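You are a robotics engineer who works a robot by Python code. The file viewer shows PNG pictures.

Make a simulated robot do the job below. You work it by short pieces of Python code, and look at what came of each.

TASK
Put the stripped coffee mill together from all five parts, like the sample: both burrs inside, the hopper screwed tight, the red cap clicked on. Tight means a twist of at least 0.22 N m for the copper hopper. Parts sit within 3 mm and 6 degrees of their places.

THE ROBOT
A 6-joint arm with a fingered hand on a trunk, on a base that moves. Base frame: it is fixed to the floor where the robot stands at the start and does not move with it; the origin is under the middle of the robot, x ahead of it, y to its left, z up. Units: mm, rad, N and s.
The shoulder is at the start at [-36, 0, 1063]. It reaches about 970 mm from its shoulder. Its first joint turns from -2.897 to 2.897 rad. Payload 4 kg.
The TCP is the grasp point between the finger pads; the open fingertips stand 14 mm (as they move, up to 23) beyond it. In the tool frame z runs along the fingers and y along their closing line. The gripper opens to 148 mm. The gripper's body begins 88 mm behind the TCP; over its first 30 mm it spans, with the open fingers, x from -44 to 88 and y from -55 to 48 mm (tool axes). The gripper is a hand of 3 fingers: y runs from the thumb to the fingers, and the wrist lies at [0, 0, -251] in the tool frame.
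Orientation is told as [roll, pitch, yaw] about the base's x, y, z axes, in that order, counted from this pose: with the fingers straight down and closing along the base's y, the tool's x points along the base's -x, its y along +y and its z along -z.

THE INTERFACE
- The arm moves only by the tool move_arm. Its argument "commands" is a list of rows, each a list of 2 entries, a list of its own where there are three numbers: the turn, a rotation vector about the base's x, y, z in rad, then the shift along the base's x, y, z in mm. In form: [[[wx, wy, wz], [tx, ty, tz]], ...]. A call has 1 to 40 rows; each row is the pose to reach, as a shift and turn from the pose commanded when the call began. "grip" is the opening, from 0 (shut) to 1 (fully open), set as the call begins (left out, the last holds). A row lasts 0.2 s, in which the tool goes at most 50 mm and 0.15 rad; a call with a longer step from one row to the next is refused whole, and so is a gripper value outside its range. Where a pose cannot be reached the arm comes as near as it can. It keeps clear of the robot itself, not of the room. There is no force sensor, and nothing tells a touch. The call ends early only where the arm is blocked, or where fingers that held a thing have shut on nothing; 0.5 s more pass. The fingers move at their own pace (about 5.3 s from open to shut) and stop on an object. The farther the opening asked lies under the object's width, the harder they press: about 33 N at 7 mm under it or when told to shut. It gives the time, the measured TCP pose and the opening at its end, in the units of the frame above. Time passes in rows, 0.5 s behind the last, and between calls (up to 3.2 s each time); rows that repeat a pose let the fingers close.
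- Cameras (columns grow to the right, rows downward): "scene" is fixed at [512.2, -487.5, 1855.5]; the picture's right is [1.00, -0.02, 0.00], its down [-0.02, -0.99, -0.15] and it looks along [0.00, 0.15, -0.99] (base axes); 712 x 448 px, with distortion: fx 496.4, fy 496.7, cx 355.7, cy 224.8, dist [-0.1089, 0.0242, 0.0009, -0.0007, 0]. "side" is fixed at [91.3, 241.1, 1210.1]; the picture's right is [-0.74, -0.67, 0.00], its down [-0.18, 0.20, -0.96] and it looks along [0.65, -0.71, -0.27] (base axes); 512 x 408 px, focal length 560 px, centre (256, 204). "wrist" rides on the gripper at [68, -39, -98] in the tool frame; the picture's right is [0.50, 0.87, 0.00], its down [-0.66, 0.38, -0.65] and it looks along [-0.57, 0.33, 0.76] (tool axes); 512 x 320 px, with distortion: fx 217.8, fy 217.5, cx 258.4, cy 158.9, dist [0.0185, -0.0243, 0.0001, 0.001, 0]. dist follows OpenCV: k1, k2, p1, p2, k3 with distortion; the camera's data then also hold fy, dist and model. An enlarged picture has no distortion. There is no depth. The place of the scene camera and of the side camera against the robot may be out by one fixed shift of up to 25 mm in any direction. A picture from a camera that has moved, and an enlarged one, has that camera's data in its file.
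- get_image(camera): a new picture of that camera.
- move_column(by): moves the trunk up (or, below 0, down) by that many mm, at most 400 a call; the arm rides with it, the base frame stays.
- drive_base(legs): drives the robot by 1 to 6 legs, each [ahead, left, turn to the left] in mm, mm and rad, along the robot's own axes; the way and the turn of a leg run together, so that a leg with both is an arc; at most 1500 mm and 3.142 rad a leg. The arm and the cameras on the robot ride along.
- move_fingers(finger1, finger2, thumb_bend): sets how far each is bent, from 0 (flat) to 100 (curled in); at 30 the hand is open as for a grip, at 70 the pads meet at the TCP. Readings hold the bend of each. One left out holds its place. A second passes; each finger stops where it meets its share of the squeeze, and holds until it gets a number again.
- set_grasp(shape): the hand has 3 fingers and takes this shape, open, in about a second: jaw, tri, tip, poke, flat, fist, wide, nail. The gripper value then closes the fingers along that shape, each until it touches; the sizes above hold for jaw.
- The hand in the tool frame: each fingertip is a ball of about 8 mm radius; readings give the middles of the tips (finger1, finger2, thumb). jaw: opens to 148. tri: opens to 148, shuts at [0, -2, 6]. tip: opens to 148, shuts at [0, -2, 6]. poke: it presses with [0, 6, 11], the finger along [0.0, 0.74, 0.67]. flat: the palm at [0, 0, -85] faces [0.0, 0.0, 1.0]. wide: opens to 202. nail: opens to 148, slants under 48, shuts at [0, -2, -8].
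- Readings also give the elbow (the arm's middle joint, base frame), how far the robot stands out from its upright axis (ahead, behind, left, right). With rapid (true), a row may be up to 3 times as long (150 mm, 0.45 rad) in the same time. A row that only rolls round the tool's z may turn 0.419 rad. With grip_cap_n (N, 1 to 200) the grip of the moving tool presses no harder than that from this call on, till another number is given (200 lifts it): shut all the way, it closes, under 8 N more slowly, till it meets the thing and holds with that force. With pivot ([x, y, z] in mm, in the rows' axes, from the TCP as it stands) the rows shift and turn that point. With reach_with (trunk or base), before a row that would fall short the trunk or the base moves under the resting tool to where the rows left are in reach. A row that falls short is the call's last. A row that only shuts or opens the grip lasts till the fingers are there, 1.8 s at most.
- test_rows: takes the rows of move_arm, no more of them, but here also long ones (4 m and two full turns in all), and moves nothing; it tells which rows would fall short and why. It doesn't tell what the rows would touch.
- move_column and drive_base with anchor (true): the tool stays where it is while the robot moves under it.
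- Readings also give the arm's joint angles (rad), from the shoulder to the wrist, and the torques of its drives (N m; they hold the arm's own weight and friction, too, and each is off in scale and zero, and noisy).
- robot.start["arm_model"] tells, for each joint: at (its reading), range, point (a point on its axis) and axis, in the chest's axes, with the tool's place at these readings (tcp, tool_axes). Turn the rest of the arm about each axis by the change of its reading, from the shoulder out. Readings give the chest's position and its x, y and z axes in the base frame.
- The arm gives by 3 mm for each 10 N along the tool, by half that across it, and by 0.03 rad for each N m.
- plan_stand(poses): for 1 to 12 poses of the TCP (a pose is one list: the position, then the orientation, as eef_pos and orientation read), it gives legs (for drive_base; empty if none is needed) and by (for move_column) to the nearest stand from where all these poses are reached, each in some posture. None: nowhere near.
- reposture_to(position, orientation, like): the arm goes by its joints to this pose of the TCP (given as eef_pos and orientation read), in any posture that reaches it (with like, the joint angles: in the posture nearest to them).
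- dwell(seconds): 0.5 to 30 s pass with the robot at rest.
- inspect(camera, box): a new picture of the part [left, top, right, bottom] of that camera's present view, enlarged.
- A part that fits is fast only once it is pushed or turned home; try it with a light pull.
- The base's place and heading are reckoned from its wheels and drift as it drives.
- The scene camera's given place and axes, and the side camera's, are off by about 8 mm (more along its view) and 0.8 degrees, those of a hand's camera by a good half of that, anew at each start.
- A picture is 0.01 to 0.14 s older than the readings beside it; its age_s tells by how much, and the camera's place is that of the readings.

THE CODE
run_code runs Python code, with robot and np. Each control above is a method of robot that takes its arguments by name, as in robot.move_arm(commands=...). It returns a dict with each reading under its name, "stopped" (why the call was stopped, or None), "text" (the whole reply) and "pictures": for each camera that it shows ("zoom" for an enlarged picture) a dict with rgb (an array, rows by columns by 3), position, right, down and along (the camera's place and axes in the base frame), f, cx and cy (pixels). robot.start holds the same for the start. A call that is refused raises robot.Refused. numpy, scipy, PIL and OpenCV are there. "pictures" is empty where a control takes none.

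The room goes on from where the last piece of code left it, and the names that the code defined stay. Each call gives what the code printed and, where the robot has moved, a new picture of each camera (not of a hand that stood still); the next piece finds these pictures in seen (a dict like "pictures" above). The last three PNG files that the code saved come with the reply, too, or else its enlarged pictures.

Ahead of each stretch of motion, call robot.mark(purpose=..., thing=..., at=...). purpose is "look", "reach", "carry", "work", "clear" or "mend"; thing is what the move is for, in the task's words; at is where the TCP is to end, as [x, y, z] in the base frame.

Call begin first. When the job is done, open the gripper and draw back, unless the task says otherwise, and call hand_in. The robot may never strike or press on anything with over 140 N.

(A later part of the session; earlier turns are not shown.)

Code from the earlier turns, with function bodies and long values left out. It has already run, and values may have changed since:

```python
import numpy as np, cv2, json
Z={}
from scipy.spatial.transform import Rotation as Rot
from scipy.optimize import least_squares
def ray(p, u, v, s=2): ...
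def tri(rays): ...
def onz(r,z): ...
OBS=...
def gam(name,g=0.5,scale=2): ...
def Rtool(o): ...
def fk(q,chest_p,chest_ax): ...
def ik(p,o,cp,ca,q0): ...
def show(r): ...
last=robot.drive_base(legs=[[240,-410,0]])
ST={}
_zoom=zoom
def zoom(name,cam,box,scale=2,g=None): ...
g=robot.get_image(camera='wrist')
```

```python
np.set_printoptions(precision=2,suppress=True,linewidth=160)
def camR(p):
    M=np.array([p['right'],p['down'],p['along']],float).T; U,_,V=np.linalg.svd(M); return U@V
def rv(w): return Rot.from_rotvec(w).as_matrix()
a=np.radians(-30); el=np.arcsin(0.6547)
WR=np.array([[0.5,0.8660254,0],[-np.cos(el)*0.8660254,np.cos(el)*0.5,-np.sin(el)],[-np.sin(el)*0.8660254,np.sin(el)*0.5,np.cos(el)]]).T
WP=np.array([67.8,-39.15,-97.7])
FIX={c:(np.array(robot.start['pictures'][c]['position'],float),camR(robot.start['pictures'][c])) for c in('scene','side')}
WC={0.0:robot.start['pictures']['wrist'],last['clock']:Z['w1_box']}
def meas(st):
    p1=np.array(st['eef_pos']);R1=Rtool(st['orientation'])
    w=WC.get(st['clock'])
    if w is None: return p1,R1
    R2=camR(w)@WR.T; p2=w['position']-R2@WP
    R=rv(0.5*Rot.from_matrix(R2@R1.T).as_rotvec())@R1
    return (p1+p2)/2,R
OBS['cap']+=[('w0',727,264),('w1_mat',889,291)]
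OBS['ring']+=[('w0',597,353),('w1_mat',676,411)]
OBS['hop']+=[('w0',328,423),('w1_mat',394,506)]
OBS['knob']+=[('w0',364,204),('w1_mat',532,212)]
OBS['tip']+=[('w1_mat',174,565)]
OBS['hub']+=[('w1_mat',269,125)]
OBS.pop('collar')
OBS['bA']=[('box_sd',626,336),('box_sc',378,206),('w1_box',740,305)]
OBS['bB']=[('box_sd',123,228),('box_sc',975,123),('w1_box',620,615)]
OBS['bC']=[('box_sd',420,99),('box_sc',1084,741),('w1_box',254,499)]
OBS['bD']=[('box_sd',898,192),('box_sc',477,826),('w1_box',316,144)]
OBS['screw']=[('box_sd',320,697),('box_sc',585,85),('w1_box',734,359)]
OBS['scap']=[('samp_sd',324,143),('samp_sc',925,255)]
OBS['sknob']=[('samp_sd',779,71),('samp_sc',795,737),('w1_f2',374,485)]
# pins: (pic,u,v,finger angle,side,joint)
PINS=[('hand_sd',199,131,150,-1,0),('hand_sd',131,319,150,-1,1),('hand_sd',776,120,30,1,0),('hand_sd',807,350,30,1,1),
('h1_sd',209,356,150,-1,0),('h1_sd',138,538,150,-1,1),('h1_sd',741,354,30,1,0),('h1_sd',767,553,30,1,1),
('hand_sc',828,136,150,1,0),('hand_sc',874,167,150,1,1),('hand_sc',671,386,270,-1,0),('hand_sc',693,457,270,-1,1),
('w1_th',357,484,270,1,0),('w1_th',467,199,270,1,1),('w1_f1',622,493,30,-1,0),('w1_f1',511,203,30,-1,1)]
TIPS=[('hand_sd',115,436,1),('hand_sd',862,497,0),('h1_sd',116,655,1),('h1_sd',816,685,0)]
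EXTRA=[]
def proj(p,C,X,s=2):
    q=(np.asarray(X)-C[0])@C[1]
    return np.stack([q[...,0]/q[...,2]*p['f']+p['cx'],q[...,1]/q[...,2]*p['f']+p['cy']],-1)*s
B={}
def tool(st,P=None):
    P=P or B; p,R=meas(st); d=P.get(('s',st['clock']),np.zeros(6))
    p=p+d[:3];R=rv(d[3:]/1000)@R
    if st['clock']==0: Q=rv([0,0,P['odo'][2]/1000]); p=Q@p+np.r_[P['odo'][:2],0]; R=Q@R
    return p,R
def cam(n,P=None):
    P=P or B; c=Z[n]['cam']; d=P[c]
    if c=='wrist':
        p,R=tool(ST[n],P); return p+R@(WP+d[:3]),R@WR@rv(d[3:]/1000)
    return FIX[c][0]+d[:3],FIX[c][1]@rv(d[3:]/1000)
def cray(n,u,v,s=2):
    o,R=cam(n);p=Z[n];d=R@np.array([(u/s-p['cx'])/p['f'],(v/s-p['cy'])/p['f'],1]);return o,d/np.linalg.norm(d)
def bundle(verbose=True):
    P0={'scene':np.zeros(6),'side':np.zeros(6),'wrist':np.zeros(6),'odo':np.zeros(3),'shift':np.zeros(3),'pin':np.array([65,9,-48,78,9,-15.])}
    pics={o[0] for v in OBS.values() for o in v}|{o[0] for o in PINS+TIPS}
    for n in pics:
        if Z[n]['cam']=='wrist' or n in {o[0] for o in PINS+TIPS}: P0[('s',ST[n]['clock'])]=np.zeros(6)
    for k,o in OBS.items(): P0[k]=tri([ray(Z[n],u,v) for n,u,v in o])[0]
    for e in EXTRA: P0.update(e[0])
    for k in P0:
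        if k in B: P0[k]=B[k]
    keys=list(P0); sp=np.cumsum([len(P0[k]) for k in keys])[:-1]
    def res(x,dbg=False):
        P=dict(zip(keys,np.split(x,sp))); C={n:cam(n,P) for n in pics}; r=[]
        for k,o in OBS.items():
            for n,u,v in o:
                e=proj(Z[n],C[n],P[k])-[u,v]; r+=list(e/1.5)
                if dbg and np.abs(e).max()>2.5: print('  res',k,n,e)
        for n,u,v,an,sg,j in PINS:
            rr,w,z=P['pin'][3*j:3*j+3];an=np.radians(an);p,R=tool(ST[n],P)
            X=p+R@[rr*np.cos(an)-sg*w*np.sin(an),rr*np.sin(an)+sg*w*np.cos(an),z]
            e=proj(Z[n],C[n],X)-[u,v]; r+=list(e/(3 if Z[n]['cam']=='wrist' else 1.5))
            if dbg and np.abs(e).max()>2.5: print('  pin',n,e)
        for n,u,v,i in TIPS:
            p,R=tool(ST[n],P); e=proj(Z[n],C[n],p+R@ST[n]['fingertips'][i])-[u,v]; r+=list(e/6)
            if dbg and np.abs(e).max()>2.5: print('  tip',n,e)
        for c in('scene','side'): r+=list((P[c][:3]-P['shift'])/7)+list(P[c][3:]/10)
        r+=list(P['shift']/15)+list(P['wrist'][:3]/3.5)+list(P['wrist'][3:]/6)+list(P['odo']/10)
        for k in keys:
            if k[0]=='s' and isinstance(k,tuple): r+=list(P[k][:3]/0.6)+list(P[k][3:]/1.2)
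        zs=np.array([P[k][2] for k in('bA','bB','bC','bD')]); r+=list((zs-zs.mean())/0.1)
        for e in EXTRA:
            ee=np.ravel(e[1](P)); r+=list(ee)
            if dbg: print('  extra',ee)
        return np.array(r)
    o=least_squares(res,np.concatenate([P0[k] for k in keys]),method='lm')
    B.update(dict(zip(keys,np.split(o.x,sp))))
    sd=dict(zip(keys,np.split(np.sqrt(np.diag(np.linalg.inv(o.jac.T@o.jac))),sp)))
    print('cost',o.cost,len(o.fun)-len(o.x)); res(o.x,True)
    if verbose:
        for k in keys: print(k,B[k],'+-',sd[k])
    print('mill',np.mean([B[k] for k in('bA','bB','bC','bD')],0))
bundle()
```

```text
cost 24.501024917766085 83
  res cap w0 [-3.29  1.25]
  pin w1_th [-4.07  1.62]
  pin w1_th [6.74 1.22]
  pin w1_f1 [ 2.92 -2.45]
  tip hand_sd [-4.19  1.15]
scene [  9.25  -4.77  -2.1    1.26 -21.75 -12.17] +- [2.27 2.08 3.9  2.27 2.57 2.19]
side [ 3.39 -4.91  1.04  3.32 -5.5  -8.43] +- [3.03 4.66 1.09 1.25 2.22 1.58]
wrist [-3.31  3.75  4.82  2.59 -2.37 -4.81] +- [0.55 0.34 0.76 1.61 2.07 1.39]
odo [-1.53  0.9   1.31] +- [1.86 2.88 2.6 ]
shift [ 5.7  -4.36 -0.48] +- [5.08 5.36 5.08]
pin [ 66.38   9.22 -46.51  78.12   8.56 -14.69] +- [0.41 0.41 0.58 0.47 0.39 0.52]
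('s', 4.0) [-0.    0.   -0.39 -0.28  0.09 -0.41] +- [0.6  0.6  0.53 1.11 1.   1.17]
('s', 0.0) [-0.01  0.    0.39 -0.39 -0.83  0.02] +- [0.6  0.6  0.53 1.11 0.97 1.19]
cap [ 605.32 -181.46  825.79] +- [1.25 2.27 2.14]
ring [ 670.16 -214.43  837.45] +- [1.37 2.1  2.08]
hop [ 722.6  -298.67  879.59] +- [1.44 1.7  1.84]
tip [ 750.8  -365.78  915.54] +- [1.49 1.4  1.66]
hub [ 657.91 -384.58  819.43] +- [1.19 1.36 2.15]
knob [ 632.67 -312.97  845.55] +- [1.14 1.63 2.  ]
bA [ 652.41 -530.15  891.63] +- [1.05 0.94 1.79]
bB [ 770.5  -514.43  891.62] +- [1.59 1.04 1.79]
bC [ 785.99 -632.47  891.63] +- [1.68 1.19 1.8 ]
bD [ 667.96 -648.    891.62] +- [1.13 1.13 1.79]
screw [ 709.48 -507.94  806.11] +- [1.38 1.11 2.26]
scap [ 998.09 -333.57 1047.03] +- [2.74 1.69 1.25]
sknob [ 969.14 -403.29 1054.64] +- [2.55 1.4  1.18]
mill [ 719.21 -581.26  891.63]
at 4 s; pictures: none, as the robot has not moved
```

```python
def sil(n,u,v,xy):
    # silhouette point -> (radius, z) about a vertical axis
    o,d=cray(n,u,v); t=-np.dot(o[:2]-xy[:2],d[:2])/np.dot(d[:2],d[:2]); X=o+t*d
    return np.array([np.linalg.norm(X[:2]-xy[:2]),X[2]])
def front(n,u,v,xy,r):
    o,d=cray(n,u,v); a=d[:2]@d[:2]; b=(o[:2]-xy[:2])@d[:2]; c=((o[:2]-xy[:2])**2).sum()-r*r
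    return (o+d*(-b-np.sqrt(b*b-a*c))/a)[2]
M=np.mean([B[k] for k in('bA','bB','bC','bD')],0)
print('collar',sil('mill_sd',311,322,M),sil('mill_sd',666,328,M),front('mill_sd',488,378,M,25),front('mill_sd',488,498,M,25),'slot floor',front('mill_sd',400,424,M,25))
print('sock centres', sil('sock',672,442,M),sil('sock',636,431,M),sil('sock',670,443,M))
for nm,(u0,u1,v,z) in dict(boss=(529,816,442,891),cham=(574,769,442,891),bore=(429,1031,470,907),out=(334,1128,470,908)).items():
    print(nm,np.linalg.norm(onz(cray('sock',u0,v),z)-onz(cray('sock',u1,v),z)))
T=B['tip']
for nm,uv in dict(pinL=(478,100),pinR=(514,100),sqtop=(471,129),shoulder=(471,209),shR=(526,300),conetop=(541,505),conew=(583,640),conebot=(583,682),stand=(566,765)).items(): print(nm,sil('cone_sd',*uv,T))
T=B['ring']
print('ring',sil('ring_sd',294,318,T),sil('ring_sd',720,295,T),sil('ring_sd',340,560,T),sil('ring_sd',692,540,T),front('ring_sd',515,510,T,22),front('ring_sd',520,643,T,18.5),'lug',front('ring_sd',500,516,T,24.5),front('ring_sd',500,589,T,24.5))
T=B['hop']
print('hop',sil('hop_sd',281,185,T),sil('hop_sd',735,165,T),sil('hop_sd',277,280,T),sil('hop_sd',739,680,T),front('hop_sd',512,325,T,29),front('hop_sd',515,457,T,30),front('hop_sd',522,781,T,29))
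T=B['hub']; print('hub',sil('crank_sd',553,300,T),sil('crank_sd',752,300,T),front('crank_sd',690,425,T,11))
T=B['knob']; print('knob',sil('crank_sd',247,398,T),sil('crank_sd',474,580,T))
T=B['cap']; print('cap',sil('cap_sd',382,375,T),sil('cap_sd',621,358,T),front('cap_sd',507,594,T,9))
T=B['scap']; print('samp',front('samp_sd',328,264,T,9),front('samp_sd',332,340,T,11),front('samp_sd',336,360,T,29),front('samp_sd',360,797,T,29))
ang=lambda v:np.degrees(np.arctan2(v[1],v[0]))
print('box dir',ang(B['bA']-B['bD']),ang(B['bB']-B['bC']),'crank',ang(B['knob']-B['hub']))
l1=onz(cray('ring_sc',864,586),825);l2=onz(cray('ring_sc',822,640),825);l3=onz(cray('ring_sc',556,327),825);l4=onz(cray('ring_sc',513,378),825)
print(l1,l2,l3,l4,ang(l3+l4-l1-l2),np.linalg.norm(l1-l2),np.linalg.norm(l3+l4-l1-l2)/2)
s1=onz(cray('sock',721,874),908);s2=onz(cray('sock',873,851),908);print(s1,s2,np.linalg.norm(s1-s2),ang(M-(s1+s2)/2))
q=[onz(cray('cone_sc',*uv),905) for uv in((756,404),(765,460),(821,452))];print(ang(q[0]-q[1]),ang(q[2]-q[1]),np.linalg.norm(q[0]-q[1]))
q=[onz(cray('crank_sc',*uv),819.4) for uv in((767,723),(785,769),(831,751),(813,705))];print(ang(q[0]-q[1]),ang(q[2]-q[1]),np.linalg.norm(q[0]-q[1]),np.linalg.norm(q[2]-q[1]))
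```

```text
collar [ 24.58 909.75] [ 24.96 910.51] 909.7155643071801 892.4897452037708 slot floor 901.861119239133
sock centres [  0.03 891.31] [  0.34 880.69] [  0.15 890.89]
boss 18.41112990523347
cham 12.509337026497267
bore 37.96007167113901
out 50.01390963779774
pinL [  2.56 909.95]
pinR [  2.57 909.83]
sqtop [  3.63 905.6 ]
shoulder [  3.83 893.46]
shR [  3.84 879.36]
conetop [  5.56 847.56]
conew [ 11.4 826.2]
conebot [ 11.32 819.54]
stand [  8.66 806.37]
ring [ 21.88 838.25] [ 21.97 837.46] [ 18.3  809.95] [ 18.28 809.19] 825.9400734517461 808.8500885684376 lug 826.7233236397636 818.4881090756778
hop [ 28.87 879.14] [ 29.06 879.39] [ 29.81 866.13] [ 28.43 806.75] 870.4753094566504 853.0682027929965 807.9341039280773
hub [ 10.89 817.74] [ 10.95 817.94] 807.7615503827701
knob [ 11.39 839.78] [ 11.54 819.36]
cap [  9.49 822.7 ] [  9.49 822.74] 807.6393046032592
samp 1028.6314286294632 1016.4707512204529 1016.522487312369 944.1572119714301
box dir 97.51867241906527 97.47405211854104 crank 109.41561244258942
[ 689.76 -226.93  825.  ] [ 684.75 -233.25  825.  ] [ 655.31 -195.79  825.  ] [ 650.19 -201.81  825.  ] 137.7950871963172 8.066670604484756 46.58380152425645
[ 717.76 -606.3   908.  ] [ 727.35 -604.93  908.  ] 9.692042898554062 97.81073699752748
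96.49198928422645 7.689412047681122 5.286130995020162
109.7544009110094 20.87288425812156 6.198007097320858 6.248217051377782
at 4 s; pictures: none, as the robot has not moved
```

```python
p,R=meas(last); CMD={'p':p.copy(),'R':R.copy()}
LOG=[]
def send(poses,grip=None,cap=None,**kw):
    global last
    rows=[[Rot.from_matrix(R@CMD['R'].T).as_rotvec().tolist(),(np.array(p)-CMD['p']).tolist()] for p,R in poses]
    if grip is not None: kw['grip']=float(grip)
    if cap is not None: kw['grip_cap_n']=cap
    r=robot.move_arm(commands=rows,**kw); last=r
    CMD['p']=np.array(poses[-1][0],float); CMD['R']=poses[-1][1]
    WC[r['clock']]=r['pictures']['wrist'] if 'wrist' in r['pictures'] else robot.get_image(camera='wrist')['pictures']['wrist']
    pm,Rm=meas(r); LOG.append((r['clock'],CMD['p'].copy(),CMD['R'].copy(),r))
    print('t',r['clock'],'stop',r['stopped'],'cmd',CMD['p'],'eef-cmd',np.array(r['eef_pos'])-CMD['p'],'meas-cmd',pm-CMD['p'],'rot mrad',1000*Rot.from_matrix(Rm@CMD['R'].T).as_rotvec())
    print('   w',r['width'],'bend',r['bend'],'tips',r['fingertips'],'\n   q',r['joint angles'],'tau',r['joint torques'],'chest',r['chest position'])
    return r
def path(way,Rend=None,step=35,rstep=0.11,rad=40,rspan=(0,1),minrows=2):
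    pts=[CMD['p']]+[np.array(w,float) for w in way]; dense=[pts[0]]
    for i in range(1,len(pts)-1):
        a,b,c=pts[i-1],pts[i],pts[i+1]; la,lc=np.linalg.norm(a-b),np.linalg.norm(c-b)
        rr=rad[i-1] if np.ndim(rad) else rad
        A=b+(a-b)/la*min(rr,la*(1 if i==1 else .5));C=b+(c-b)/lc*min(rr,lc*(1 if i==len(pts)-2 else .5))
        for t in np.linspace(0,1,15): dense.append((1-t)**2*A+2*t*(1-t)*b+t*t*C)
    dense.append(pts[-1]); dense=np.array(dense)
    s=np.r_[0,np.cumsum(np.linalg.norm(np.diff(dense,axis=0),axis=1)+1e-9)]
    w=np.zeros(3) if Rend is None else Rot.from_matrix(Rend@CMD['R'].T).as_rotvec()
    for n in range(minrows,41):
        t=(np.arange(n)+.5)/n; v=np.minimum(1,np.minimum(t,1-t)/0.3); u=np.cumsum(v)/v.sum()
        ur=np.clip((u-rspan[0])/(rspan[1]-rspan[0]),0,1)
        if np.diff(np.r_[0,u]).max()*s[-1]<=step and np.diff(np.r_[0,ur]).max()*np.linalg.norm(w)<=rstep: break
    return [(np.array([np.interp(a*s[-1],s,dense[:,k]) for k in range(3)]),rv(w*b)@CMD['R']) for a,b in zip(u,ur)]
def Y(deg): return Rtool([0,0,np.radians(deg)])
T=B['tip']
robot.mark(purpose='reach',thing='cone burr',at=[T[0],T[1],886])
send(path([[T[0],T[1],1020],[T[0],T[1],935]],Y(37),rad=70,rspan=(0,.85),step=30),grip=30/148)
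zoom('w2','wrist',[156,80,356,220]); zoom('h2_sd','side',[165,160,255,260]);
```

```text
t 8.1 stop None cmd [ 750.8  -365.78  935.  ] eef-cmd [-0.9   0.68  2.  ] meas-cmd [-0.77  0.79  0.83] rot mrad [ 4.09  1.72 -0.87]
   w 29.9 bend [62.0, 62.0, 62.0] tips [[19.3, 11.5, 5.8], [-19.8, 10.7, 5.8], [-0.2, -23.1, 5.9]] 
   q [-0.096, 0.433, 0.0, 1.559, -0.014, 0.979, -2.122] tau [-0.17, -18.76, 0.31, -6.46, -0.05, 0.0, 0.17] chest [169.5, -412.7, 1068.6]
w2 498.0 261.7 180.1 (320, 512, 3)
h2_sd 2286.8 443.7 179.5 (408, 512, 3)
at 8 s; pictures: scene, wrist, side, w2.png, h2_sd.png
```

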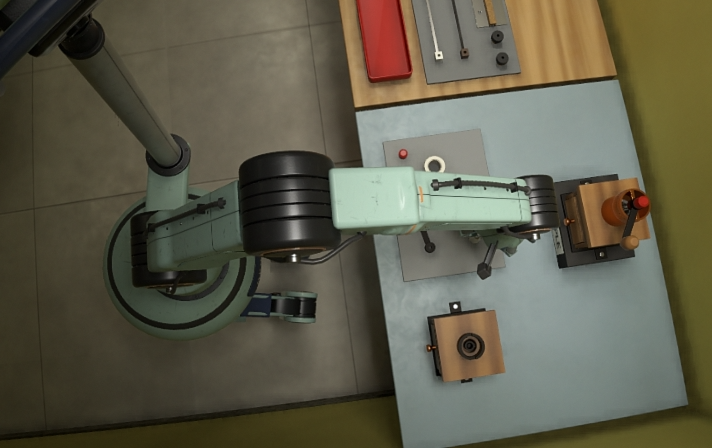

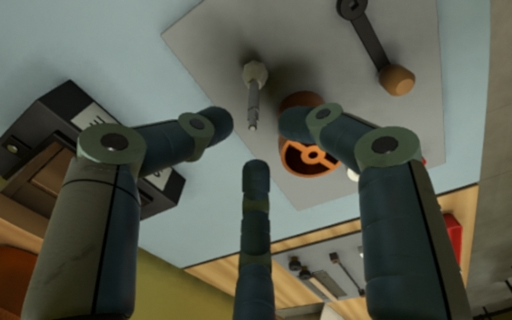

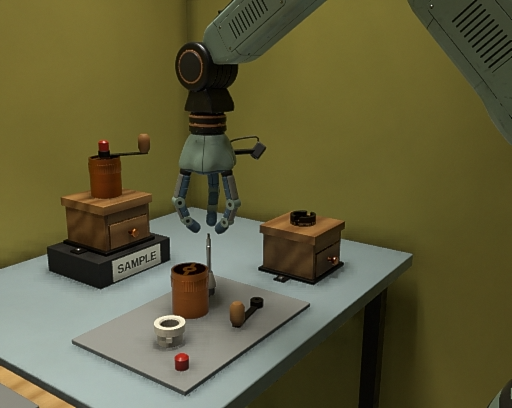

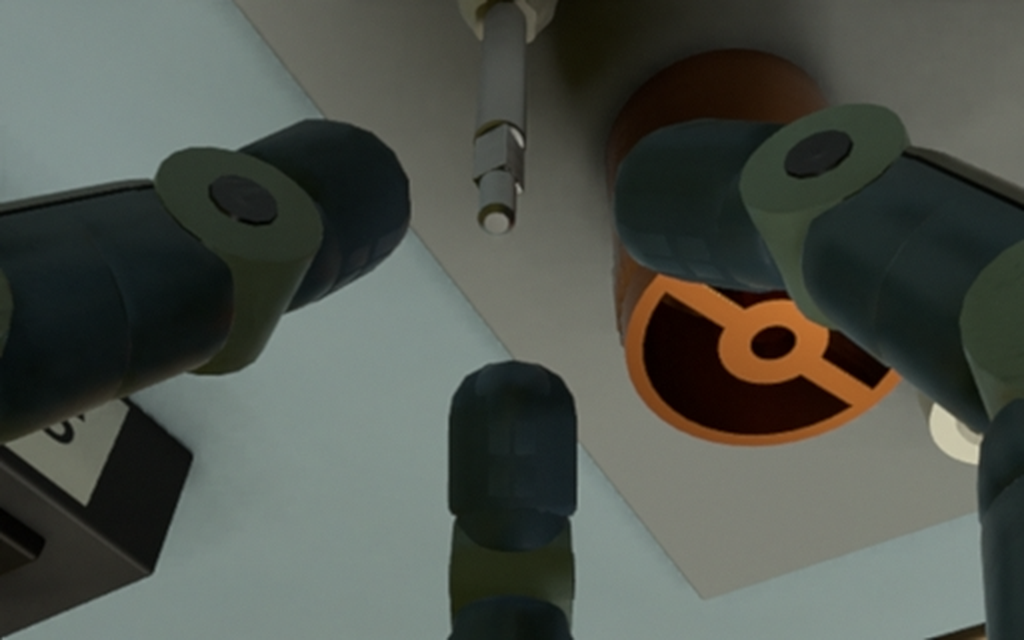

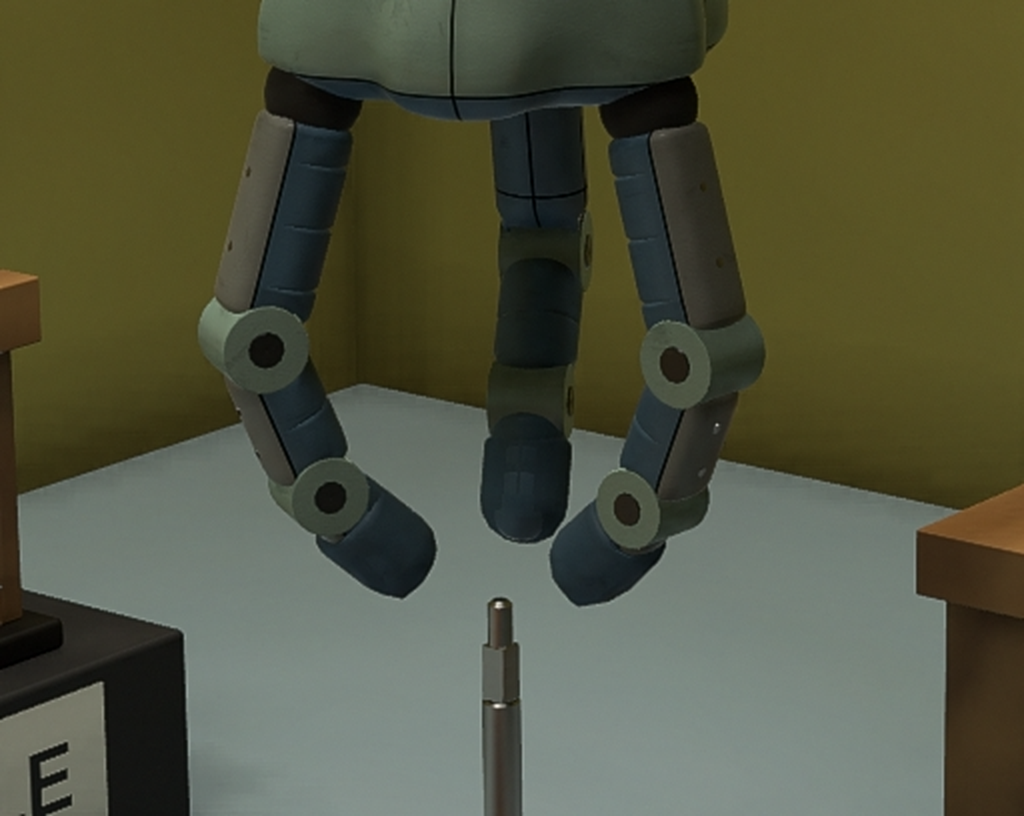

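```python
zoom('w2_cr','wrist',[320,0,430,100],g=0.6); zoom('w2_l','wrist',[70,95,240,180],g=0.6); zoom('w2_r','wrist',[270,90,430,185],g=0.6);
```

```text
w2_cr 682.6 -111.5 503.8 (320, 512, 3)
w2_l 652.8 567.1 224.5 (320, 512, 3)
w2_r 699.4 -37.2 228.6 (320, 512, 3)
at 8 s; pictures: w2_cr.png, w2_l.png, w2_r.png
```

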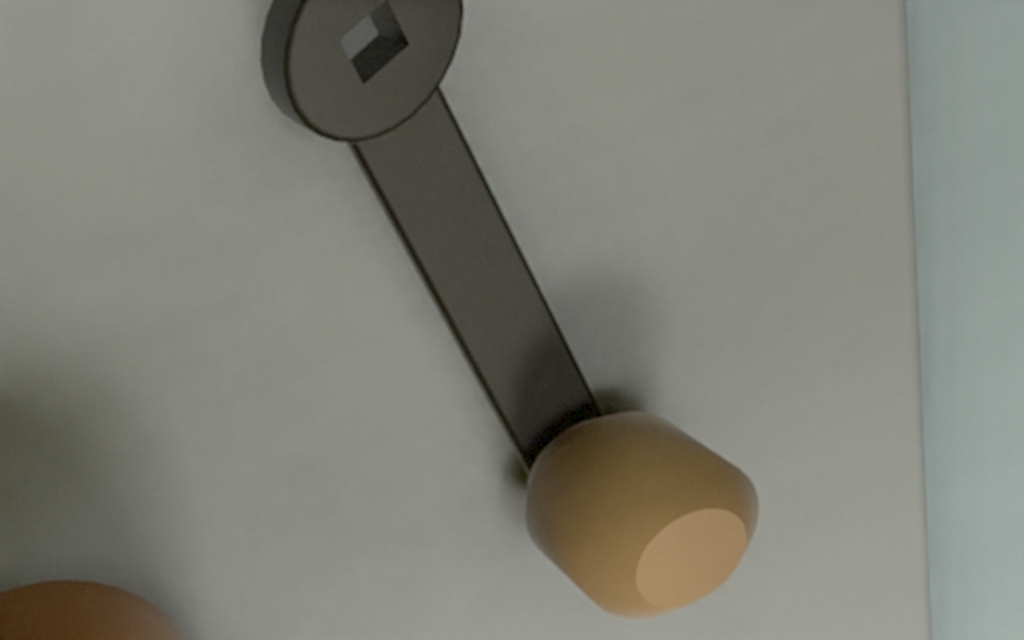

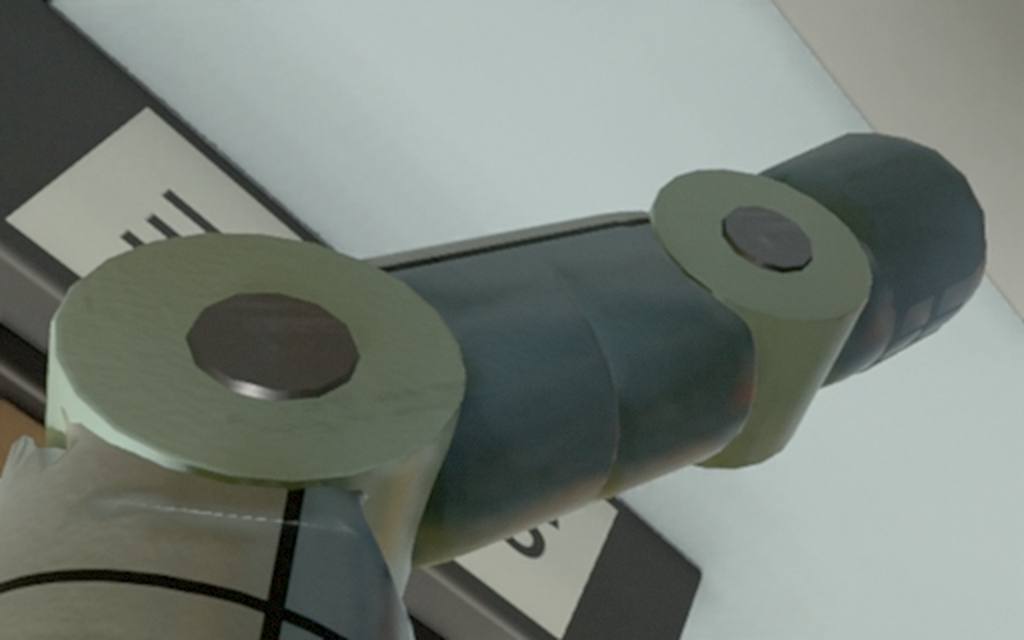

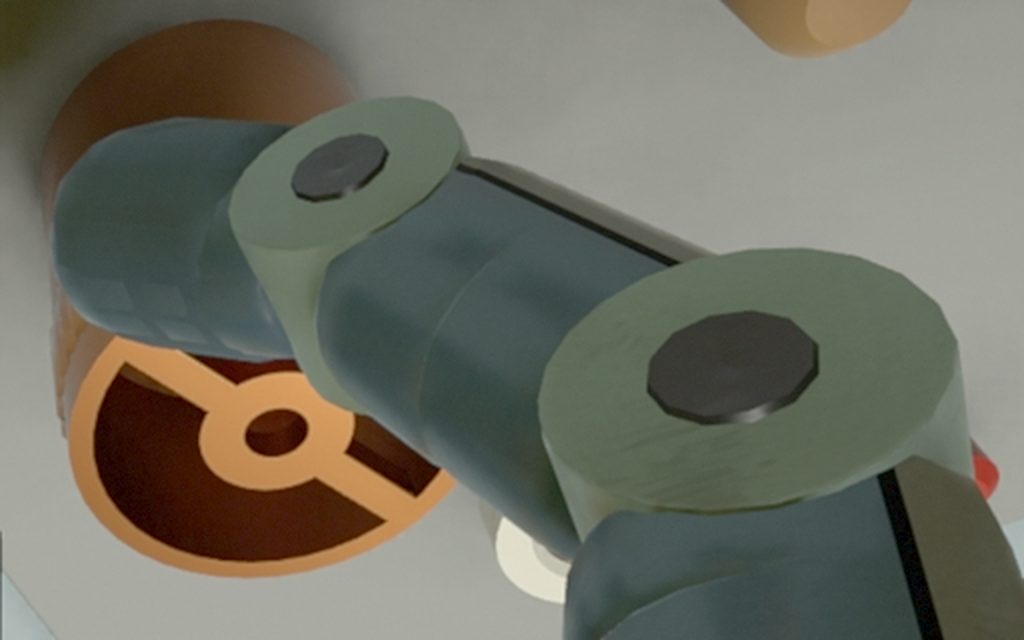

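```python
OBS['tip']+=[('w2',497,222)]
OBS['hop']+=[('w2',773.5,342),('w2_r',276.5,432)]
OBS['hub']+=[('w2_cr',374.5,41.5)]
OBS['knob']+=[('w2_cr',691.5,557)]
def addpins(key,L):
    def f(P):
        r=[]
        for n,u,v,an,sg,j in L:
            rr,z=P[key][2*j:2*j+2]; w=P['pin'][3*j+1]; an=np.radians(an); p,R=tool(ST[n],P)
            X=p+R@[rr*np.cos(an)-sg*w*np.sin(an),rr*np.sin(an)+sg*w*np.cos(an),z]
            r+=list((proj(Z[n],cam(n,P),X)-[u,v])/(3 if Z[n]['cam']=='wrist' else 1.5))
        return r
    EXTRA.append(({key:np.array([50,-36,38,-5.])},f))
addpins('pin2',[('h2_sd',266,350,150,-1,0),('h2_sd',330,497,150,-1,1),('h2_sd',674,365,30,1,0),('h2_sd',627,510,30,1,1),
 ('w2_l',272,342,270,1,0),('w2_l',767,237,270,1,1),('w2_r',733,364,30,-1,0),('w2_r',340,166,30,-1,1),('h2_sd',589,251,270,1,0),('h2_sd',571,401,270,1,1)])
bundle()
p,R=tool(last); print(p, 'tip in tool',R.T@(B['tip']-p))
```

```text
cost 412.24410498162973 109
  res cap w0 [-3.29  1.41]
  pin hand_sd [3.03 0.59]
  pin h1_sd [2.75 0.33]
  pin w1_th [-6.9   1.79]
  pin w1_th [7.31 8.96]
  pin w1_f1 [-4.87 -3.27]
  tip hand_sd [-3.24  1.35]
  extra [ -2.88   0.31   4.86  -3.16   0.98  -0.21  -5.03  -4.85   8.65   3.41 -13.29 -13.67   7.08  -1.59  -6.83   7.36   0.03   0.2    1.11   6.69]
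scene [  9.55  -2.1   -0.16  -1.76 -21.24  -8.19] +- [1.98 1.85 1.84 1.89 2.08 1.76]
side [ 5.   -1.07  1.05  3.31 -1.76 -9.36] +- [1.72 1.96 0.99 1.09 1.81 1.22]
wrist [-2.45  4.08  4.7   3.64 -7.82 -3.88] +- [0.27 0.18 0.56 1.24 1.51 1.14]
odo [-0.83  2.9   1.88] +- [1.26 1.76 2.43]
shift [ 6.56 -1.43  0.4 ] +- [4.89 4.9  4.81]
pin [ 66.67   9.95 -46.68  78.45   8.61 -14.66] +- [0.19 0.21 0.52 0.21 0.2  0.51]
('s', 4.0) [ 0.04  0.28 -0.17  0.8   0.07 -0.34] +- [0.53 0.52 0.47 1.02 0.91 1.02]
('s', 0.0) [-0.    0.01  0.39  0.78 -0.09  0.02] +- [0.6  0.6  0.49 1.09 0.91 1.19]
('s', 8.1) [-0.05 -0.29 -0.22 -1.53 -1.16  0.27] +- [0.53 0.52 0.51 1.07 1.04 1.08]
cap [ 606.95 -181.47  824.12] +- [0.7  0.81 0.93]
ring [ 671.84 -214.71  835.84] +- [0.66 0.75 0.91]
hop [ 724.03 -299.27  878.28] +- [0.58 0.63 0.82]
tip [ 752.09 -366.55  914.38] +- [0.56 0.57 0.78]
hub [ 658.91 -385.23  818.08] +- [0.55 0.59 0.88]
knob [ 633.85 -313.44  844.16] +- [0.56 0.63 0.85]
bA [ 652.79 -531.07  890.77] +- [0.56 0.59 0.81]
bB [ 771.31 -515.74  890.74] +- [0.65 0.62 0.82]
bC [ 786.5  -634.28  890.76] +- [0.74 0.76 0.82]
bD [ 668.01 -649.41  890.76] +- [0.65 0.73 0.82]
screw [ 710.16 -509.26  804.82] +- [0.65 0.67 0.96]
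scap [1000.36 -334.77 1045.98] +- [0.95 0.8  0.84]
sknob [ 971.07 -404.58 1053.8 ] +- [0.88 0.73 0.81]
pin2 [ 52.53 -40.1   37.47  -9.17] +- [0.17 0.54 0.17 0.55]
mill [ 719.65 -582.63  890.76]
[ 749.98 -365.27  935.61] tip in tool [-0.9  -2.34 21.23]
at 8 s; pictures: none, as the robot has not moved
```

```python
EXTRA.clear()
PINS[:]=[q for q in PINS if q[3]!=270]
addpins('pin1t',[('hand_sc',671,386,270,-1,0),('hand_sc',693,457,270,-1,1),('w1_th',357,484,270,1,0),('w1_th',467,199,270,1,1)])
addpins('pin2',[('h2_sd',266,350,150,-1,0),('h2_sd',330,497,150,-1,1),('h2_sd',674,365,30,1,0),('h2_sd',627,510,30,1,1),('w2_r',733,364,30,-1,0),('w2_r',340,166,30,-1,1)])
addpins('pin2t',[('w2_l',272,342,270,1,0),('w2_l',767,237,270,1,1),('h2_sd',589,251,270,1,0),('h2_sd',571,401,270,1,1)])
def f2line(P):
    r=[];e=np.array([np.cos(np.radians(150)),np.sin(np.radians(150)),0])
    for n,rr,z,u in (('w2',23,6,513),('w2',37.5,-9,512),('w1_f2',82,6.5,519.5),('w1_f2',78.4,-14.7,517.5),('w1_f2',66.6,-46.7,514)):
        p,R=tool(ST[n],P); r.append((proj(Z[n],cam(n,P),p+R@(e*rr+[0,0,z]))[0]-u)/1.0)
    return r
EXTRA.append(({},f2line))
bundle()
p,R=tool(last); print(p, 'tip in tool',R.T@(B['tip']-p))
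```

```text
cost 20.039327141846652 106
  res cap w0 [-3.3   1.32]
  tip hand_sd [-4.87  1.17]
  tip h1_sd [-2.64 -2.12]
  extra [-0.42  0.43  0.39 -0.36  0.08  0.13 -0.07 -0.16]
  extra [ 0.14  0.4   0.07  0.51 -0.12 -0.29 -0.14 -0.81  0.11  0.01  0.   -0.4 ]
  extra [ 0.05 -0.11 -0.06  0.08 -0.1  -0.19 -0.06  0.09]
  extra [ 0.03  0.14  0.37  0.45 -0.4 ]
scene [ 10.04  -4.31   0.09   0.72 -22.29 -10.88] +- [2.   1.89 1.85 1.95 2.1  1.74]
side [ 3.12 -1.79  0.91  3.54 -4.05 -8.99] +- [1.72 1.95 1.02 1.15 1.77 1.25]
wrist [-2.81  3.93  4.73  2.94 -4.28 -4.53] +- [0.29 0.21 0.59 1.33 1.43 1.27]
odo [-1.62  2.68  1.07] +- [1.26 1.8  2.48]
shift [ 5.93 -2.75  0.45] +- [4.89 4.89 4.81]
pin [ 66.76   9.41 -46.72  78.21   8.6  -14.7 ] +- [0.2  0.22 0.52 0.21 0.2  0.51]
('s', 4.0) [ 0.19 -0.01 -0.28  0.06  0.14 -0.36] +- [0.53 0.51 0.48 1.02 0.93 1.02]
('s', 0.0) [-0.01  0.01  0.3  -0.22 -0.75  0.01] +- [0.6  0.6  0.49 1.09 0.91 1.19]
('s', 8.1) [-0.19  0.01 -0.02 -0.21 -0.33 -0.14] +- [0.53 0.51 0.51 1.08 1.05 1.08]
cap [ 606.01 -180.68  824.45] +- [0.68 0.83 0.93]
ring [ 671.01 -213.82  836.14] +- [0.64 0.76 0.91]
hop [ 723.53 -298.37  878.48] +- [0.56 0.63 0.82]
tip [ 751.8  -365.74  914.49] +- [0.55 0.55 0.79]
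hub [ 658.51 -384.43  818.24] +- [0.54 0.6  0.88]
knob [ 633.24 -312.65  844.38] +- [0.55 0.64 0.85]
bA [ 652.82 -530.47  890.78] +- [0.57 0.59 0.83]
bB [ 771.28 -514.84  890.76] +- [0.66 0.6  0.83]
bC [ 786.7  -633.27  890.78] +- [0.76 0.74 0.83]
bD [ 668.3  -648.71  890.77] +- [0.67 0.73 0.83]
screw [ 710.06 -508.32  804.94] +- [0.66 0.67 0.97]
scap [ 999.96 -333.6  1046.32] +- [0.94 0.77 0.85]
sknob [ 970.82 -403.51 1054.04] +- [0.87 0.7  0.82]
pin1t [ 66.44 -46.19  78.88 -14.35] +- [0.26 0.62 0.32 0.71]
pin2 [ 51.63 -39.56  39.15  -7.95] +- [0.2  0.56 0.2  0.58]
pin2t [ 53.69 -39.81  33.64 -12.24] +- [0.22 0.59 0.24 0.62]
mill [ 719.77 -581.82  890.77]
[ 749.84 -364.97  935.81] tip in tool [-1.08 -1.88 21.32]
at 8 s; pictures: none, as the robot has not moved
```

```python
BIAS=np.array([-0.96,0.81,0.8]); RB=np.array([3.0,1.0,-0.8])/1000
def YY(deg): return rv(-RB)@Y(deg)
T=B['tip']
send(path([np.array([T[0],T[1],886])-BIAS],YY(37),step=18),grip=18/148)
send([(CMD['p'],CMD['R'])],grip=0,cap=15)
zoom('w3','wrist',[186,60,326,200],g=0.7); zoom('h3_sd','side',[175,215,245,300]);
```

```text
t 9.4 stop None cmd [ 752.76 -366.55  885.2 ] eef-cmd [-1.06  0.55  1.2 ] meas-cmd [-1.15  0.11  1.14] rot mrad [-1.85  3.25 -0.96]
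   w 18.3 bend [65.0, 65.0, 65.0] tips [[14.5, 8.8, 6.1], [-15.0, 8.8, 6.5], [0.0, -17.4, 5.9]] 
   q [-0.096, 0.506, 0.0, 1.588, -0.026, 0.878, -2.114] tau [-0.43, -20.23, 0.14, -6.15, -0.02, 0.0, 0.15] chest [169.5, -412.7, 1068.6]
t 10.8 stop None cmd [ 752.76 -366.55  885.2 ] eef-cmd [-1.06  0.65  1.2 ] meas-cmd [-1.13  0.22  1.1 ] rot mrad [-1.72  3.16 -1.03]
   w 3.9 bend [70.0, 69.0, 69.0] tips [[7.6, 2.7, 5.1], [-8.4, 4.8, 5.9], [0.4, -8.0, 4.8]] 
   q [-0.096, 0.506, 0.0, 1.588, -0.026, 0.876, -2.114] tau [-0.29, -20.19, 0.21, -6.47, -0.04, 0.09, 0.15] chest [169.6, -412.7, 1068.6]
w3 498.3 261.5 225.9 (320, 512, 3)
h3_sd 2690.3 476.8 -52.8 (408, 512, 3)
at 11 s; pictures: scene, wrist, side, w3.png, h3_sd.png
```

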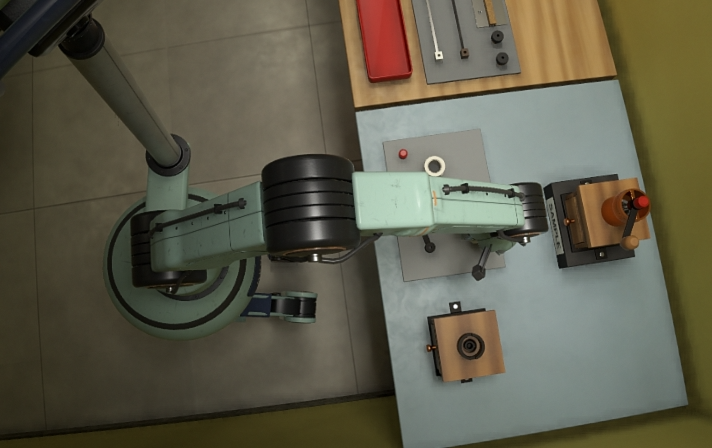

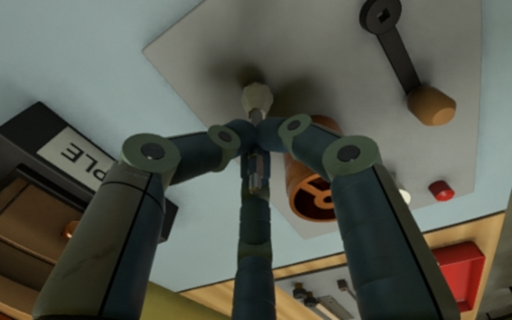

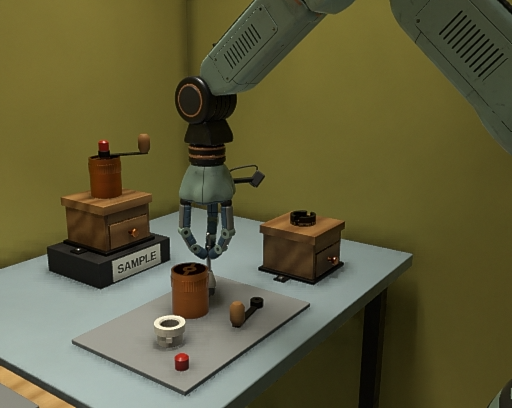

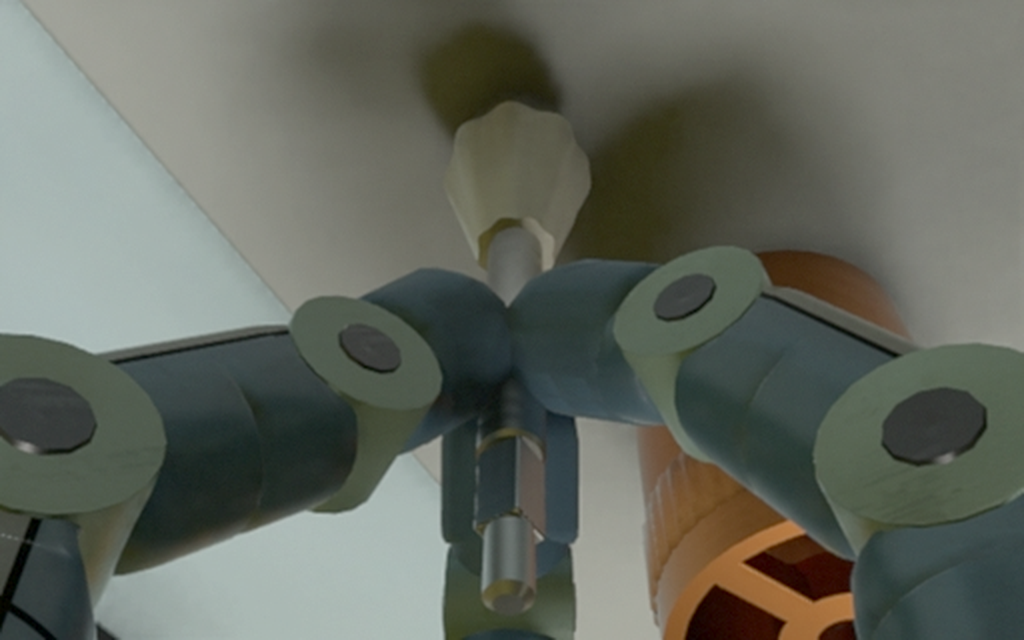

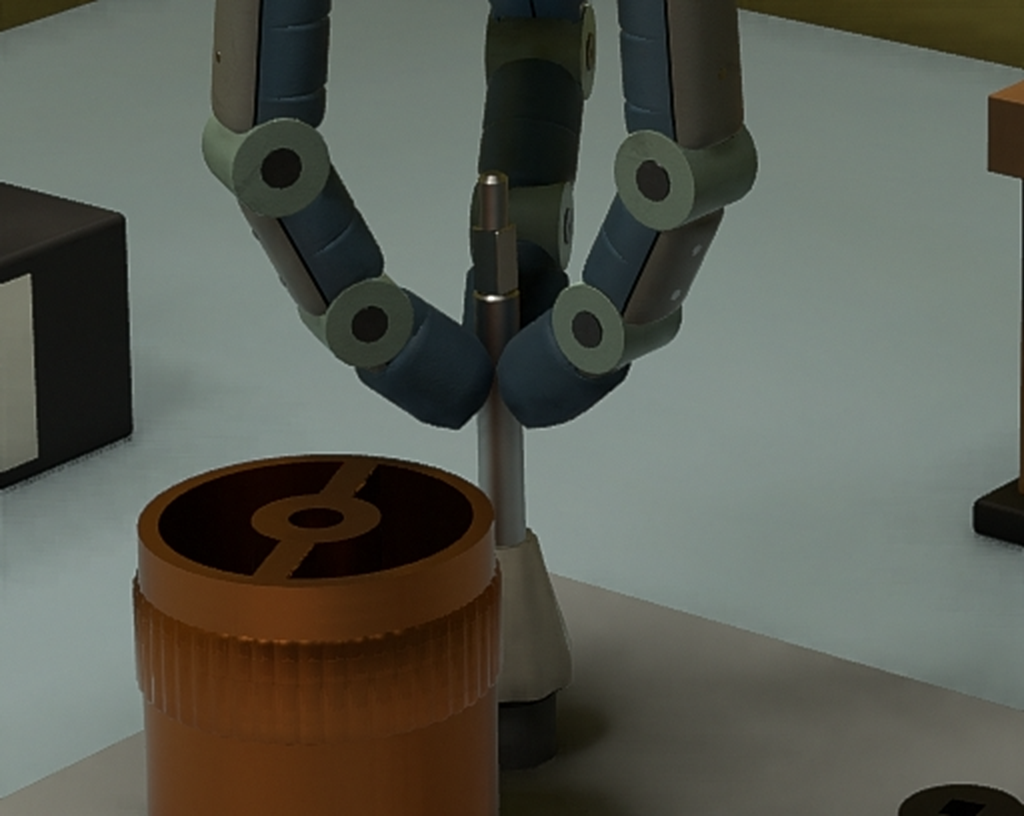

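```python
M=np.mean([B[k] for k in('bA','bB','bC','bD')],0)
robot.mark(purpose='carry',thing='cone burr',at=[M[0],M[1],959])
c=CMD['p']; m=np.array([M[0],M[1],0])-BIAS
send(path([[c[0],c[1],1015],m+[0,0,1015],m+[0,0,996]],rad=[85,19],step=28))
zoom('w4','wrist',[120,10,400,200],g=0.7); zoom('w4b','wrist',[206,60,306,205],g=0.6); zoom('h4_sd','side',[270,140,340,232],g=0.7);
```

```text
t 14.5 stop None cmd [ 720.73 -582.63  995.2 ] eef-cmd [-1.33  0.43  0.5 ] meas-cmd [-1.18  0.44  0.64] rot mrad [-1.78  3.38  0.4 ]
   w 3.9 bend [70.0, 69.0, 69.0] tips [[7.4, 4.4, 4.7], [-8.4, 4.8, 5.9], [0.4, -8.0, 4.8]] 
   q [0.33, 0.361, 0.0, 1.508, 0.059, 1.108, -2.576] tau [0.95, -18.77, 0.26, -6.72, -0.07, -0.01, 0.17] chest [169.5, -412.8, 1068.6]
w4 365.4 253.7 251.0 (320, 512, 3)
w4b 481.0 261.3 218.0 (320, 512, 3)
h4_sd 2485.6 38.7 283.8 (408, 512, 3)
at 15 s; pictures: scene, wrist, side, w4.png, w4b.png, h4_sd.png
```

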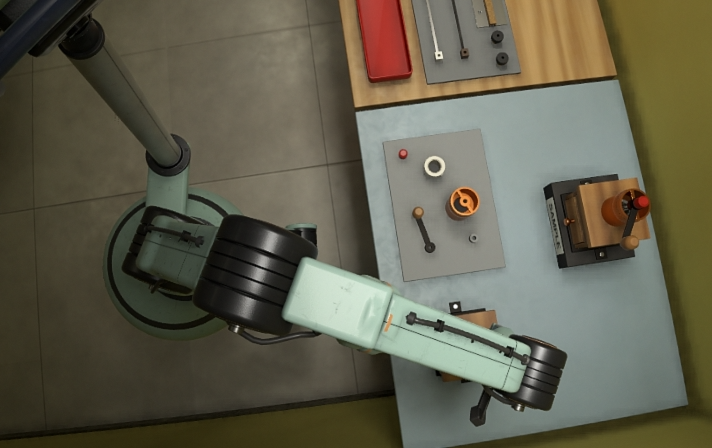

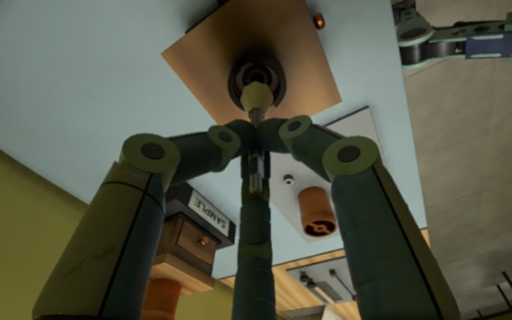

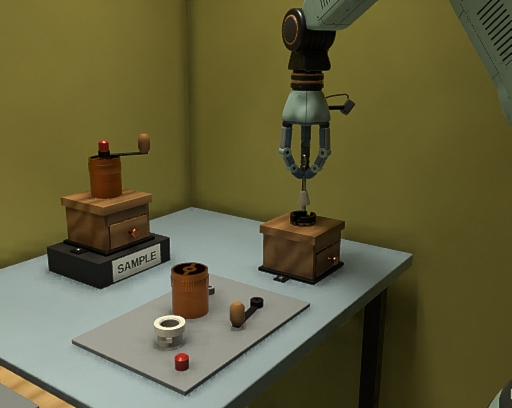

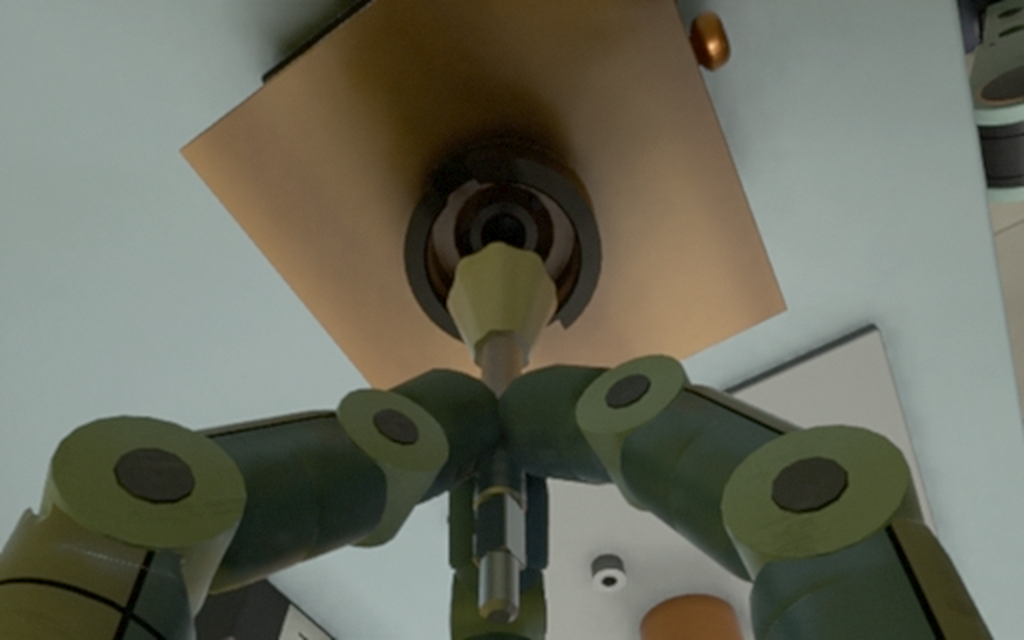

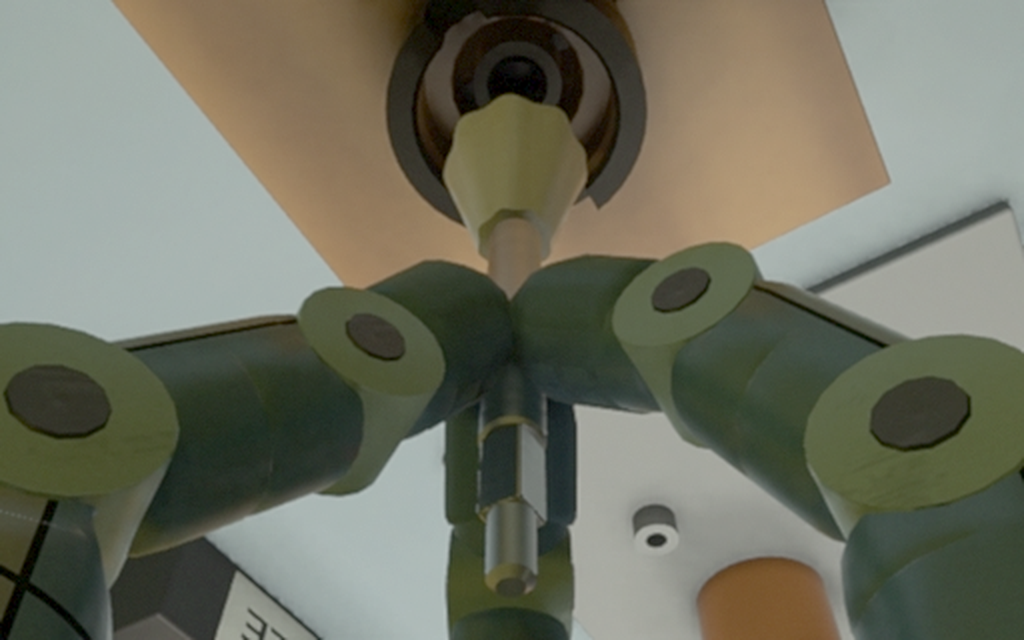

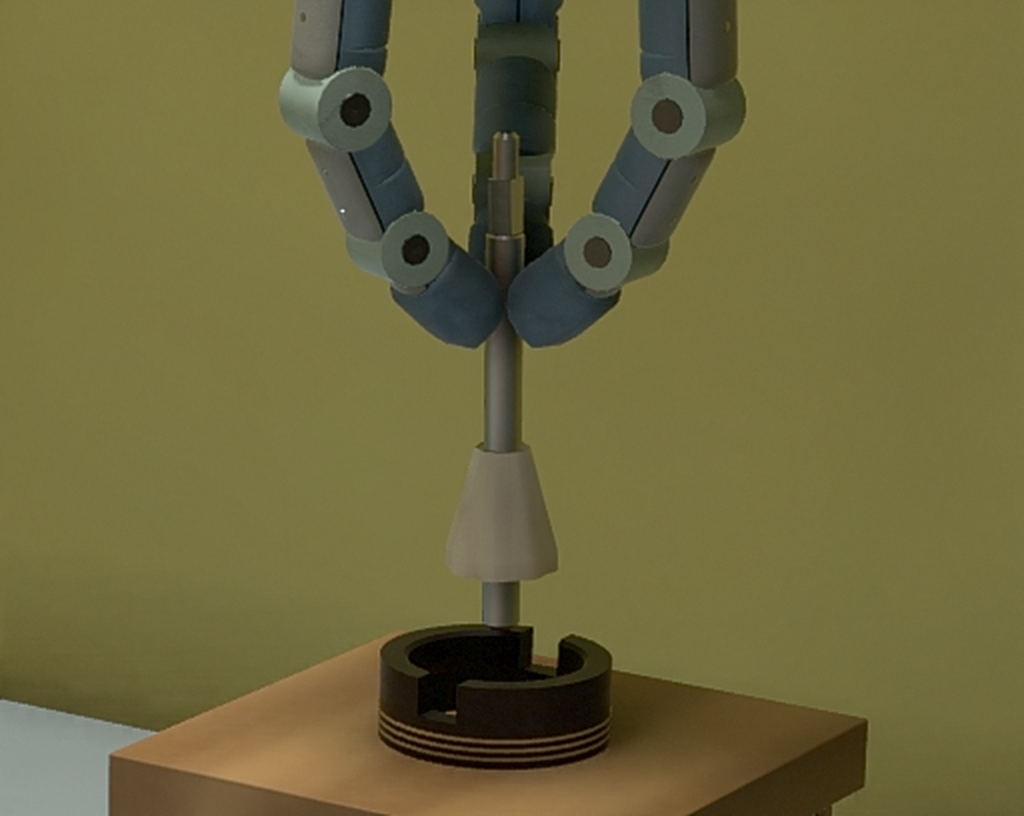

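```python
OBS['bA']+=[('w4',787,309),('w4b',890,182)]
OBS['bC']+=[('w4',180,151)]
addpins('pin3',[('h3_sd',281,168,150,-1,0),('h3_sd',369,324,150,-1,1),('h4_sd',355,110,150,-1,0),('h4_sd',415,249,150,-1,1)])
addpins('pin3b',[('h3_sd',653,180,30,1,0),('h3_sd',587,329,30,1,1),('h4_sd',667,116,30,1,0),('h4_sd',597,252,30,1,1),('w4b',921,411,30,-1,0),('w4b',681,289,30,-1,1)])
bundle(False)
M=np.mean([B[k] for k in('bA','bB','bC','bD')],0)
def plane(n,a,b):
    o,d1=cray(n,*a);_,d2=cray(n,*b);nn=np.cross(d1,d2);nn/=np.linalg.norm(nn);return nn,nn@o
def axis_at(pl,z):
    A=np.array([n[:2] for n,c in pl]);b=np.array([c-n[2]*z for n,c in pl]);return np.r_[np.linalg.lstsq(A,b,rcond=None)[0],z]
pl=[plane('h4_sd',(505.5,150),(501,605)),plane('w4b',(511,585),(516,170))]
print('shaft',axis_at(pl,1020),axis_at(pl,917),'tool',tool(last)[0],tool(last)[0]-CMD['p'])
print('collar',tri([cray('h4_sd',496,657),cray('w4b',517,108)]), 'sock',onz(cray('w4b',517,81),890.4))
print('foot z',sil('h4_sd',501,627,M),'cone bottom',sil('h4_sd',558,570,M),'tip',sil('h4_sd',505,133,M))
```

```text
cost 22.589274440919755 124
  res cap w0 [-3.34  1.3 ]
  tip hand_sd [2.99 0.97]
  tip hand_sd [-5.75  1.14]
  tip h1_sd [-3.36 -2.06]
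  extra [-0.42  0.46  0.41 -0.32  0.08  0.14 -0.07 -0.13]
  extra [ 0.23  0.23  0.13  0.44  0.06 -0.31 -0.05 -0.76  0.06 -0.1  -0.02 -0.42]
  extra [ 0.07 -0.12 -0.05  0.08 -0.02 -0.24 -0.03  0.08]
  extra [ 0.1   0.15  0.43  0.44 -0.58]
  extra [ 0.26  0.26  0.24 -0.02 -0.32 -0.31 -0.31  0.  ]
  extra [-0.01  0.18 -0.37  0.33  0.03 -0.21  0.   -0.18 -0.02  0.01  0.43  0.25]
mill [ 719.73 -582.15  890.53]
shaft [ 719.87 -580.08 1020.  ] [ 719.33 -583.01  917.  ] tool [ 719.47 -582.15  995.05] [-1.26  0.49 -0.15]
collar (array([ 719.64, -583.55,  907.97]), array([0.92, 0.92])) sock [ 719.54 -583.01  890.4 ]
foot z [  0.93 915.36] cone bottom [ 12.71 928.53] tip [   1.58 1023.13]
at 15 s; pictures: none, as the robot has not moved
```

```python
def align(foot,top,target):
    # new commanded pose that makes foot->top vertical and puts foot on target
    d=(top-foot)/np.linalg.norm(top-foot); w=np.cross(d,[0,0,1.]); Q=rv(w); p,R=tool(last)
    return CMD['p']+(np.array(target)+Q@(p-foot)-p), Q@CMD['R']
pn,Rn=align(axis_at(pl,916),axis_at(pl,1020),[719.7,-582.3,880.5])
print(pn)
send(path([pn+[0,0,16],pn],Rn,step=7,rad=5,rspan=(0,.55)))
zoom('w5','wrist',[206,50,306,205],g=0.6); zoom('h5_sd','side',[270,150,340,232],g=0.7);
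```

```text
[ 720.7  -584.14  959.69]
t 16.6 stop None cmd [ 720.7  -584.14  959.69] eef-cmd [-1.1   2.04 -1.19] meas-cmd [-1.08  1.44 -0.84] rot mrad [-1.8   3.15 -0.98]
   w 5.0 bend [70.0, 69.0, 69.0] tips [[6.9, 5.2, 4.6], [-8.9, 5.3, 5.1], [0.4, -8.0, 4.8]] 
   q [0.34, 0.403, 0.0, 1.548, 0.096, 1.031, -2.609] tau [0.6, -19.41, 0.25, -6.64, -0.02, 0.04, 0.18] chest [169.6, -412.7, 1068.6]
w5 450.1 260.9 224.5 (320, 512, 3)
h5_sd 2788.8 12.2 268.7 (408, 512, 3)
at 17 s; pictures: scene, wrist, side, w5.png, h5_sd.png
```

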